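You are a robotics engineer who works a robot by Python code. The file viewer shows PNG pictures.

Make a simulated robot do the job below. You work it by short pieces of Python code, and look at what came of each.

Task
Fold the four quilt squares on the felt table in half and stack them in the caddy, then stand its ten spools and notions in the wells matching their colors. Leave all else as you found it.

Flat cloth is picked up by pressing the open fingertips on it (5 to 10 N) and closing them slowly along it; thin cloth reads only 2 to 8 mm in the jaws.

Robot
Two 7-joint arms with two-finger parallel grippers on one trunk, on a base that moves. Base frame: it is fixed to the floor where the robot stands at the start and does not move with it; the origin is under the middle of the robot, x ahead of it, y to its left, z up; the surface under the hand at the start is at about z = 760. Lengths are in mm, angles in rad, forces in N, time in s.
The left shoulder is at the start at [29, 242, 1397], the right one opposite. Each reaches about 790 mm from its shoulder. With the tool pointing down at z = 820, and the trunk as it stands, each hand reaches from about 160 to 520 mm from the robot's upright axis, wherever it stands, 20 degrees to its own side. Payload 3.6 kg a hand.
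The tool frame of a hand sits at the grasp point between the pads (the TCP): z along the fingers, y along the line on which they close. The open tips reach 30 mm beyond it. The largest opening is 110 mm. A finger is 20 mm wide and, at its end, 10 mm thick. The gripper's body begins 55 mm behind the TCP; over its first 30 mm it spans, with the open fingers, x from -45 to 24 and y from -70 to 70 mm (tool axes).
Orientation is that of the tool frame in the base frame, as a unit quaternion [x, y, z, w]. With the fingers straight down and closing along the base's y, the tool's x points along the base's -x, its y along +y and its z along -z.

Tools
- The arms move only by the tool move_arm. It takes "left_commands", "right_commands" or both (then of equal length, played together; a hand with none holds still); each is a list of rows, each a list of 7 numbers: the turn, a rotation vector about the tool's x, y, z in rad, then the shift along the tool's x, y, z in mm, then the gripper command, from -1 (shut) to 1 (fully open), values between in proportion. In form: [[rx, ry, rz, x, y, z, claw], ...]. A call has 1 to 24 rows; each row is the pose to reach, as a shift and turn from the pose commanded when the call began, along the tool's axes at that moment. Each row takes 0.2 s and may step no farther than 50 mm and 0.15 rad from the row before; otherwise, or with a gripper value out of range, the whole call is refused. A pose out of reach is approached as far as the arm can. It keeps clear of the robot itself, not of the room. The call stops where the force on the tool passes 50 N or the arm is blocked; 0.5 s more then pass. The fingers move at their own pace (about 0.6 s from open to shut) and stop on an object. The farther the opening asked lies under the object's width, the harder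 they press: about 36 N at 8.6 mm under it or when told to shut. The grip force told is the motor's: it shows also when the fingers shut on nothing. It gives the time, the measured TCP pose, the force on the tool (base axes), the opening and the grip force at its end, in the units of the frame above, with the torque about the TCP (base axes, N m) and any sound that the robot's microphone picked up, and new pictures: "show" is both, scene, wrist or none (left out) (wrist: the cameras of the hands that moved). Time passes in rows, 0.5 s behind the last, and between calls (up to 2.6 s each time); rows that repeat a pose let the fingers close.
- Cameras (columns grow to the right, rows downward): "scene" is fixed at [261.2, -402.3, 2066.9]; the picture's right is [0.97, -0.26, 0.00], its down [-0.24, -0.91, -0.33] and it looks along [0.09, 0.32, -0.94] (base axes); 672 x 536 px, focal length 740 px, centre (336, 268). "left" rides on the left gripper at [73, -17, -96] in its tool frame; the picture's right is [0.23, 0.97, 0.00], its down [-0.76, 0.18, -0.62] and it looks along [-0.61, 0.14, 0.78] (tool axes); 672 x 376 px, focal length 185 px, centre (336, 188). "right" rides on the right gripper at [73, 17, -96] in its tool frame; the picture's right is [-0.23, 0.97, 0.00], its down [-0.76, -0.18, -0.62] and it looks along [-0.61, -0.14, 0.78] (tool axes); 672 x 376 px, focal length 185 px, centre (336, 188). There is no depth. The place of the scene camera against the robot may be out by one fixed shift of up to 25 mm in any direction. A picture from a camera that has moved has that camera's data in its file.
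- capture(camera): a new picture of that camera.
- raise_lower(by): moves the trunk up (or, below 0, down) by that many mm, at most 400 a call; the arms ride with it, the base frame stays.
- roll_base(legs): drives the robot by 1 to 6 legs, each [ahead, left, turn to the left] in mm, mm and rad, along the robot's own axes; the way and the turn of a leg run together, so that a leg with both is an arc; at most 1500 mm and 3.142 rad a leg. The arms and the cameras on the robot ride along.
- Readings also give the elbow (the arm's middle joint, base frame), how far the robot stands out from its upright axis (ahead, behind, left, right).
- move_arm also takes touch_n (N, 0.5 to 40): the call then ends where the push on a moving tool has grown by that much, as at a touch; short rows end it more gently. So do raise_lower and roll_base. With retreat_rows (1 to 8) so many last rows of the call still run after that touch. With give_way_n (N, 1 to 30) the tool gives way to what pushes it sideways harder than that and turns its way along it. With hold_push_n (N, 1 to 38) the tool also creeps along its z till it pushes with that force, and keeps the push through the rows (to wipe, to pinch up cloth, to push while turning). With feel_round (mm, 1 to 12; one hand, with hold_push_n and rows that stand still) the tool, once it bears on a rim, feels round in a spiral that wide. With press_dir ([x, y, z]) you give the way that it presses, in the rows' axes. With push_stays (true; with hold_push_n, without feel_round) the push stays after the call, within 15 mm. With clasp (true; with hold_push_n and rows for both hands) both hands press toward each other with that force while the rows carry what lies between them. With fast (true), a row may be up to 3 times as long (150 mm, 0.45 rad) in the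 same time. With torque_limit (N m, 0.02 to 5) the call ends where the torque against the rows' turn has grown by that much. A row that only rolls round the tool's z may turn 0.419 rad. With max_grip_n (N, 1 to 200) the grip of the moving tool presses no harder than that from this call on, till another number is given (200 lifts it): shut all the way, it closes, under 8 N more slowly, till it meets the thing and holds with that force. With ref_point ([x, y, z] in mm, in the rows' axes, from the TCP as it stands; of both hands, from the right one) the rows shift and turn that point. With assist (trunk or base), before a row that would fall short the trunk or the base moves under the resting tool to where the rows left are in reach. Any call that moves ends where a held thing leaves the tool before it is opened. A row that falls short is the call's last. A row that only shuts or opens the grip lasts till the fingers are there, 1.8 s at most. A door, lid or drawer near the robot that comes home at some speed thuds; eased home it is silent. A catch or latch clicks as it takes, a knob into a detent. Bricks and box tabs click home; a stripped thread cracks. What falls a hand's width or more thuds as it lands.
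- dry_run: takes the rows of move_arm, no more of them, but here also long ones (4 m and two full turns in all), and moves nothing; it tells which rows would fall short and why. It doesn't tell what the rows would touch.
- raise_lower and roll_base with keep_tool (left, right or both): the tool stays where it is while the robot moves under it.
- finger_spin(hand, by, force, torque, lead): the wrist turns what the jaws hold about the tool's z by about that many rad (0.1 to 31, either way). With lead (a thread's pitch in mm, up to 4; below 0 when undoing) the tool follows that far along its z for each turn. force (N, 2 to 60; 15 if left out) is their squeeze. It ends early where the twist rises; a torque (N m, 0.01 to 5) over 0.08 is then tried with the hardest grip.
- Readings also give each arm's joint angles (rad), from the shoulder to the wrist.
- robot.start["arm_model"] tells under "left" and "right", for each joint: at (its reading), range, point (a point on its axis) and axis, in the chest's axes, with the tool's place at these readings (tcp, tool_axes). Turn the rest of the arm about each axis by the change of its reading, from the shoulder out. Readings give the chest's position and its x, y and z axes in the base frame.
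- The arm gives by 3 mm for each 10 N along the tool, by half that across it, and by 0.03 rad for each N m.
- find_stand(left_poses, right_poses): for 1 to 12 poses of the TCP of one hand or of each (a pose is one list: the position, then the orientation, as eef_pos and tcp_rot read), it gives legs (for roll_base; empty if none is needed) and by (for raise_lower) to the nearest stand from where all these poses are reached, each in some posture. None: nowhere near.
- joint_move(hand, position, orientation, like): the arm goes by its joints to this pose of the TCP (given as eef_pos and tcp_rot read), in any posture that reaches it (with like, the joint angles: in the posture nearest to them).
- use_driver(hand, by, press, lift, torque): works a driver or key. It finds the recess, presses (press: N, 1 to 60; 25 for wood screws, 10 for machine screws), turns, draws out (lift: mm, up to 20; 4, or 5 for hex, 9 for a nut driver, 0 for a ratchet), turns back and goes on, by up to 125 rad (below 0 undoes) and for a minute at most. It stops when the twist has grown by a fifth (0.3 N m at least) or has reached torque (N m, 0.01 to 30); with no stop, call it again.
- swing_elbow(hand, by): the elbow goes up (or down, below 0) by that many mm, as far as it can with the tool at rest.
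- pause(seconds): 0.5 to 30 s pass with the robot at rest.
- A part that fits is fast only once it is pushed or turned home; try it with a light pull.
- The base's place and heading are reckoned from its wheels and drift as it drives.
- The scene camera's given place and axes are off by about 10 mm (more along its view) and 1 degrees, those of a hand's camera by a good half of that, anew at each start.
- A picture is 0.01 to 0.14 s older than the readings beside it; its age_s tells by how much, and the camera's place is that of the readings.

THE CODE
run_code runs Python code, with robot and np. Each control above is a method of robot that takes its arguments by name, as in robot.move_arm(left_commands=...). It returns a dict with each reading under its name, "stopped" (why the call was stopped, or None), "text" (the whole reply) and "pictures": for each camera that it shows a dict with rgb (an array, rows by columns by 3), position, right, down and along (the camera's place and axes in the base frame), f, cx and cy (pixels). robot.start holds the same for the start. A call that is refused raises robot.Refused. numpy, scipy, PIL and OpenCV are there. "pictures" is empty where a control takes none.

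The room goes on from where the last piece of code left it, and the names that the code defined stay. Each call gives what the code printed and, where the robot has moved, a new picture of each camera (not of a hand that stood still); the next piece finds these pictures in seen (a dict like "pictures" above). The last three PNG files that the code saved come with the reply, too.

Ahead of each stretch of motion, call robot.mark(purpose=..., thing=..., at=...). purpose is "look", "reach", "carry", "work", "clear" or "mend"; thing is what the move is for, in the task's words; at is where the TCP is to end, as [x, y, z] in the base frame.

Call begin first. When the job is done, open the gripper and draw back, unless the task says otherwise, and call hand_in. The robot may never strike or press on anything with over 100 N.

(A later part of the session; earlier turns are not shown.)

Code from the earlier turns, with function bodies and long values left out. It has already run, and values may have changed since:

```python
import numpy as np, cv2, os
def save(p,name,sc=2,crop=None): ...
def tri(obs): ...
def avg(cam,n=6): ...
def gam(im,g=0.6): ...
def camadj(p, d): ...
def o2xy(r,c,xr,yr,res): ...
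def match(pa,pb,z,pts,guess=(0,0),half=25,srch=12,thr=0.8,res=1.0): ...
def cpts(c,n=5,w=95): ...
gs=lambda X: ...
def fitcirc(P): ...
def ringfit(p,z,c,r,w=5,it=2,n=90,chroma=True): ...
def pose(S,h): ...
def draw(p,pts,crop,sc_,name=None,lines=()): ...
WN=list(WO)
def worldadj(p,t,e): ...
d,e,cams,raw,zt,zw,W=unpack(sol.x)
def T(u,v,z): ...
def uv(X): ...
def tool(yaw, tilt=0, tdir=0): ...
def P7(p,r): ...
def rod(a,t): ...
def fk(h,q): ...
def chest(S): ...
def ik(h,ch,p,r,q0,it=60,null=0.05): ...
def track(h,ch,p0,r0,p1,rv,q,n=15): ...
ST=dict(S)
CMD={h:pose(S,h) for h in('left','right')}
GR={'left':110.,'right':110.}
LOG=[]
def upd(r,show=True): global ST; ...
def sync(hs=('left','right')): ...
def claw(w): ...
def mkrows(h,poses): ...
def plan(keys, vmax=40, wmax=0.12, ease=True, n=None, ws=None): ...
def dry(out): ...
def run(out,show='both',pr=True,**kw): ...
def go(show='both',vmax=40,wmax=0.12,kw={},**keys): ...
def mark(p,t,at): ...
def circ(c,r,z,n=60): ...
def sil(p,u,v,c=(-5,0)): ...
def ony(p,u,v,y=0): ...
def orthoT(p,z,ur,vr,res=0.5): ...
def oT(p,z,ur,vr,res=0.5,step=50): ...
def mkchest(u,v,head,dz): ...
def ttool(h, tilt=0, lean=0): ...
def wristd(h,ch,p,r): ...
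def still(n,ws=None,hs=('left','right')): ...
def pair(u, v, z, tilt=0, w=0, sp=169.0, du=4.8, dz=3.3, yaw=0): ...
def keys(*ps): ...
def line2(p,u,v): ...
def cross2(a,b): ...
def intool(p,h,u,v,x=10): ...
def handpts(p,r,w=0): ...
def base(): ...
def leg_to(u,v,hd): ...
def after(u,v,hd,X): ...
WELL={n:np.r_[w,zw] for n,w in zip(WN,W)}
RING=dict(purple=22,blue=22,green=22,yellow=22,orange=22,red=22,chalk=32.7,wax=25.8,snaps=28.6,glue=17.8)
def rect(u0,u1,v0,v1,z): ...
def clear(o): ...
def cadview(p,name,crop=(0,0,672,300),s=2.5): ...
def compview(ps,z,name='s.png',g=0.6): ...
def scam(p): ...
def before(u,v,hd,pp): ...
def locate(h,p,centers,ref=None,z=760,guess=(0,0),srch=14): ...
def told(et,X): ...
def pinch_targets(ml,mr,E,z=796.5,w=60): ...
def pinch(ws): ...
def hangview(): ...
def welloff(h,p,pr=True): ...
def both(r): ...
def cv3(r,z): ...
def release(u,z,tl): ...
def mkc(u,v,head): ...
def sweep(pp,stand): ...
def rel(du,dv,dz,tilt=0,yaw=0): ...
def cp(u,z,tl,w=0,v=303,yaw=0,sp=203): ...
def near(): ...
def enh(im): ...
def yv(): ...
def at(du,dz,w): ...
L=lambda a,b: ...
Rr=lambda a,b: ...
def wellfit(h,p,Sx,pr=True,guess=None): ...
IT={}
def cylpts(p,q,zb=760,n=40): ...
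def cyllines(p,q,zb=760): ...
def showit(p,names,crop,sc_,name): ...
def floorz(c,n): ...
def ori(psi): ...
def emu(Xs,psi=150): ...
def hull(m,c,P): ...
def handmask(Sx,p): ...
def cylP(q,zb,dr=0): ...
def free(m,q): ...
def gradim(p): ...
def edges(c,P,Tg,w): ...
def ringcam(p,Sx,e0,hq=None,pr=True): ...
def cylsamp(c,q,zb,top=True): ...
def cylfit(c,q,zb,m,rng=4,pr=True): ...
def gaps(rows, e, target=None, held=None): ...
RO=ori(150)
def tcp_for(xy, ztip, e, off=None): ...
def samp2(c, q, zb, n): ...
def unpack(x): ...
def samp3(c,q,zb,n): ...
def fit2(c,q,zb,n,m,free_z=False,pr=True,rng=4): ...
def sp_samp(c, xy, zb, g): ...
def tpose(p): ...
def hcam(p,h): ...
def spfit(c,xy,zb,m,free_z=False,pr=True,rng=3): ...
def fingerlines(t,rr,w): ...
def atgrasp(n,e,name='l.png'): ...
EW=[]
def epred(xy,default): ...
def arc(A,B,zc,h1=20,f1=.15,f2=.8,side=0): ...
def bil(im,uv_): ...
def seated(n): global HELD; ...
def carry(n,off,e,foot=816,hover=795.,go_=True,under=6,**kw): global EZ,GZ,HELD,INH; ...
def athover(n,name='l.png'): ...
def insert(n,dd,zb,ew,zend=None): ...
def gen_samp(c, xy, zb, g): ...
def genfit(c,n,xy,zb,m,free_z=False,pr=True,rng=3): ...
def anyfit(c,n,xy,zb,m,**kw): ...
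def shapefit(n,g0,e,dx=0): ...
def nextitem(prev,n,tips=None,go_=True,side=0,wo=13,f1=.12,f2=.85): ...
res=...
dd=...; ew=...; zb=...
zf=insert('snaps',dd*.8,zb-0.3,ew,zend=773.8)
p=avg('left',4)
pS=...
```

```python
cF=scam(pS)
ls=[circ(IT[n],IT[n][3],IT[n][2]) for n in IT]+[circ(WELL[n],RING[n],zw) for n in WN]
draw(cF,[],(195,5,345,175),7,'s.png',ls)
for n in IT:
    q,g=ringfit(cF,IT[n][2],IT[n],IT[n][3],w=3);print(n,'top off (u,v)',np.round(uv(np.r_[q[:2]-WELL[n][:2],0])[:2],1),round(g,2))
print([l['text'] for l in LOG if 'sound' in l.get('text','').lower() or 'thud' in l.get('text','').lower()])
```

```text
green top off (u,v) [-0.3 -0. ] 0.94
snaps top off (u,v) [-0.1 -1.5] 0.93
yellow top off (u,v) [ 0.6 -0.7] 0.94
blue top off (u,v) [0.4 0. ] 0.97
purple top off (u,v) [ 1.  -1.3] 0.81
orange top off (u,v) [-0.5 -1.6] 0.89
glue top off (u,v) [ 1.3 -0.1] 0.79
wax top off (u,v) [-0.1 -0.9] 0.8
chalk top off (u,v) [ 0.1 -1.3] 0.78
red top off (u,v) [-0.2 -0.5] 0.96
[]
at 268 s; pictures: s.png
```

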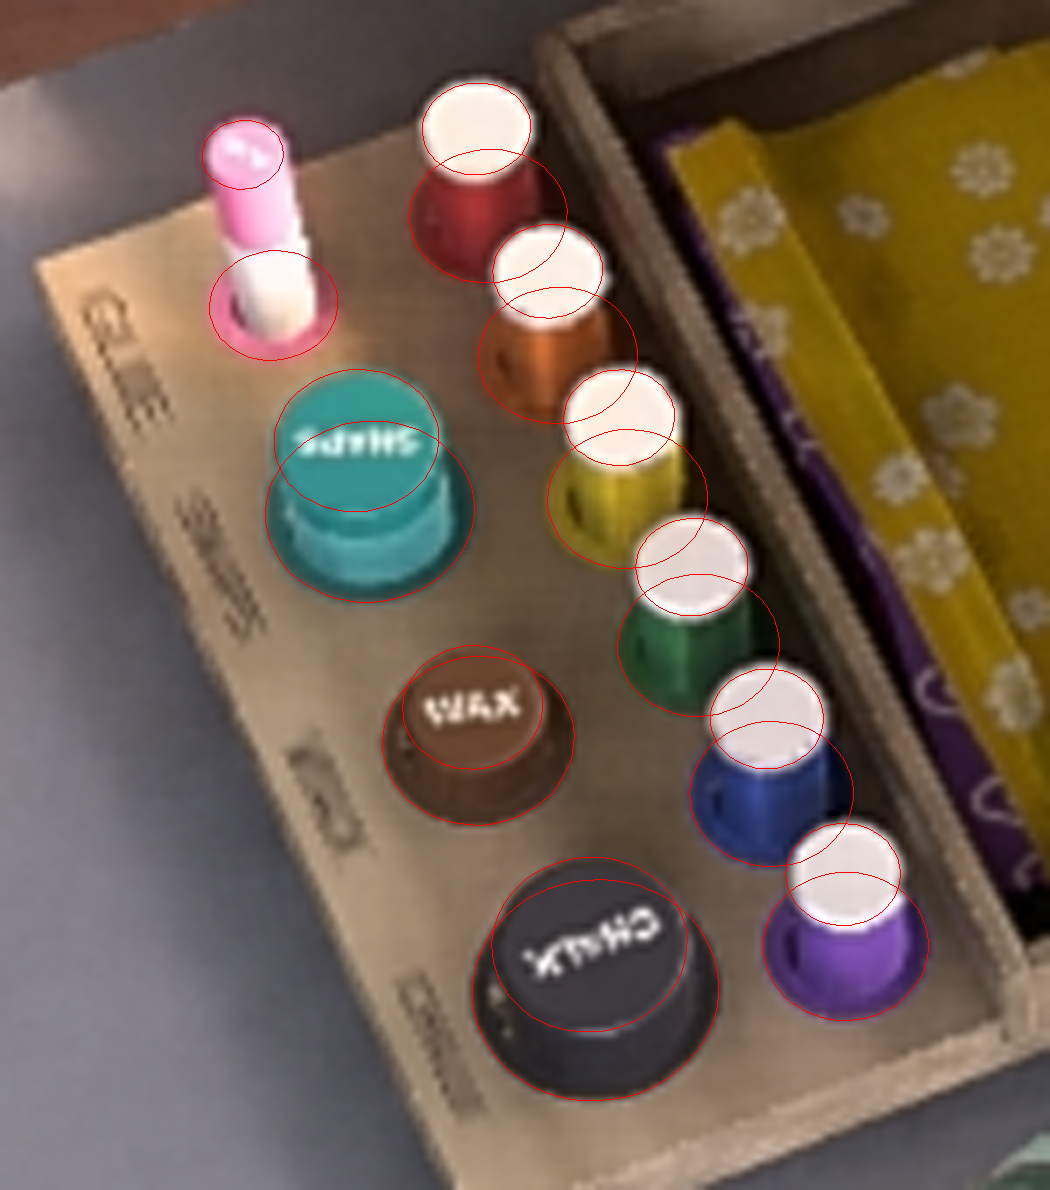

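Request:
hand_in()

```text
Handed in.
```

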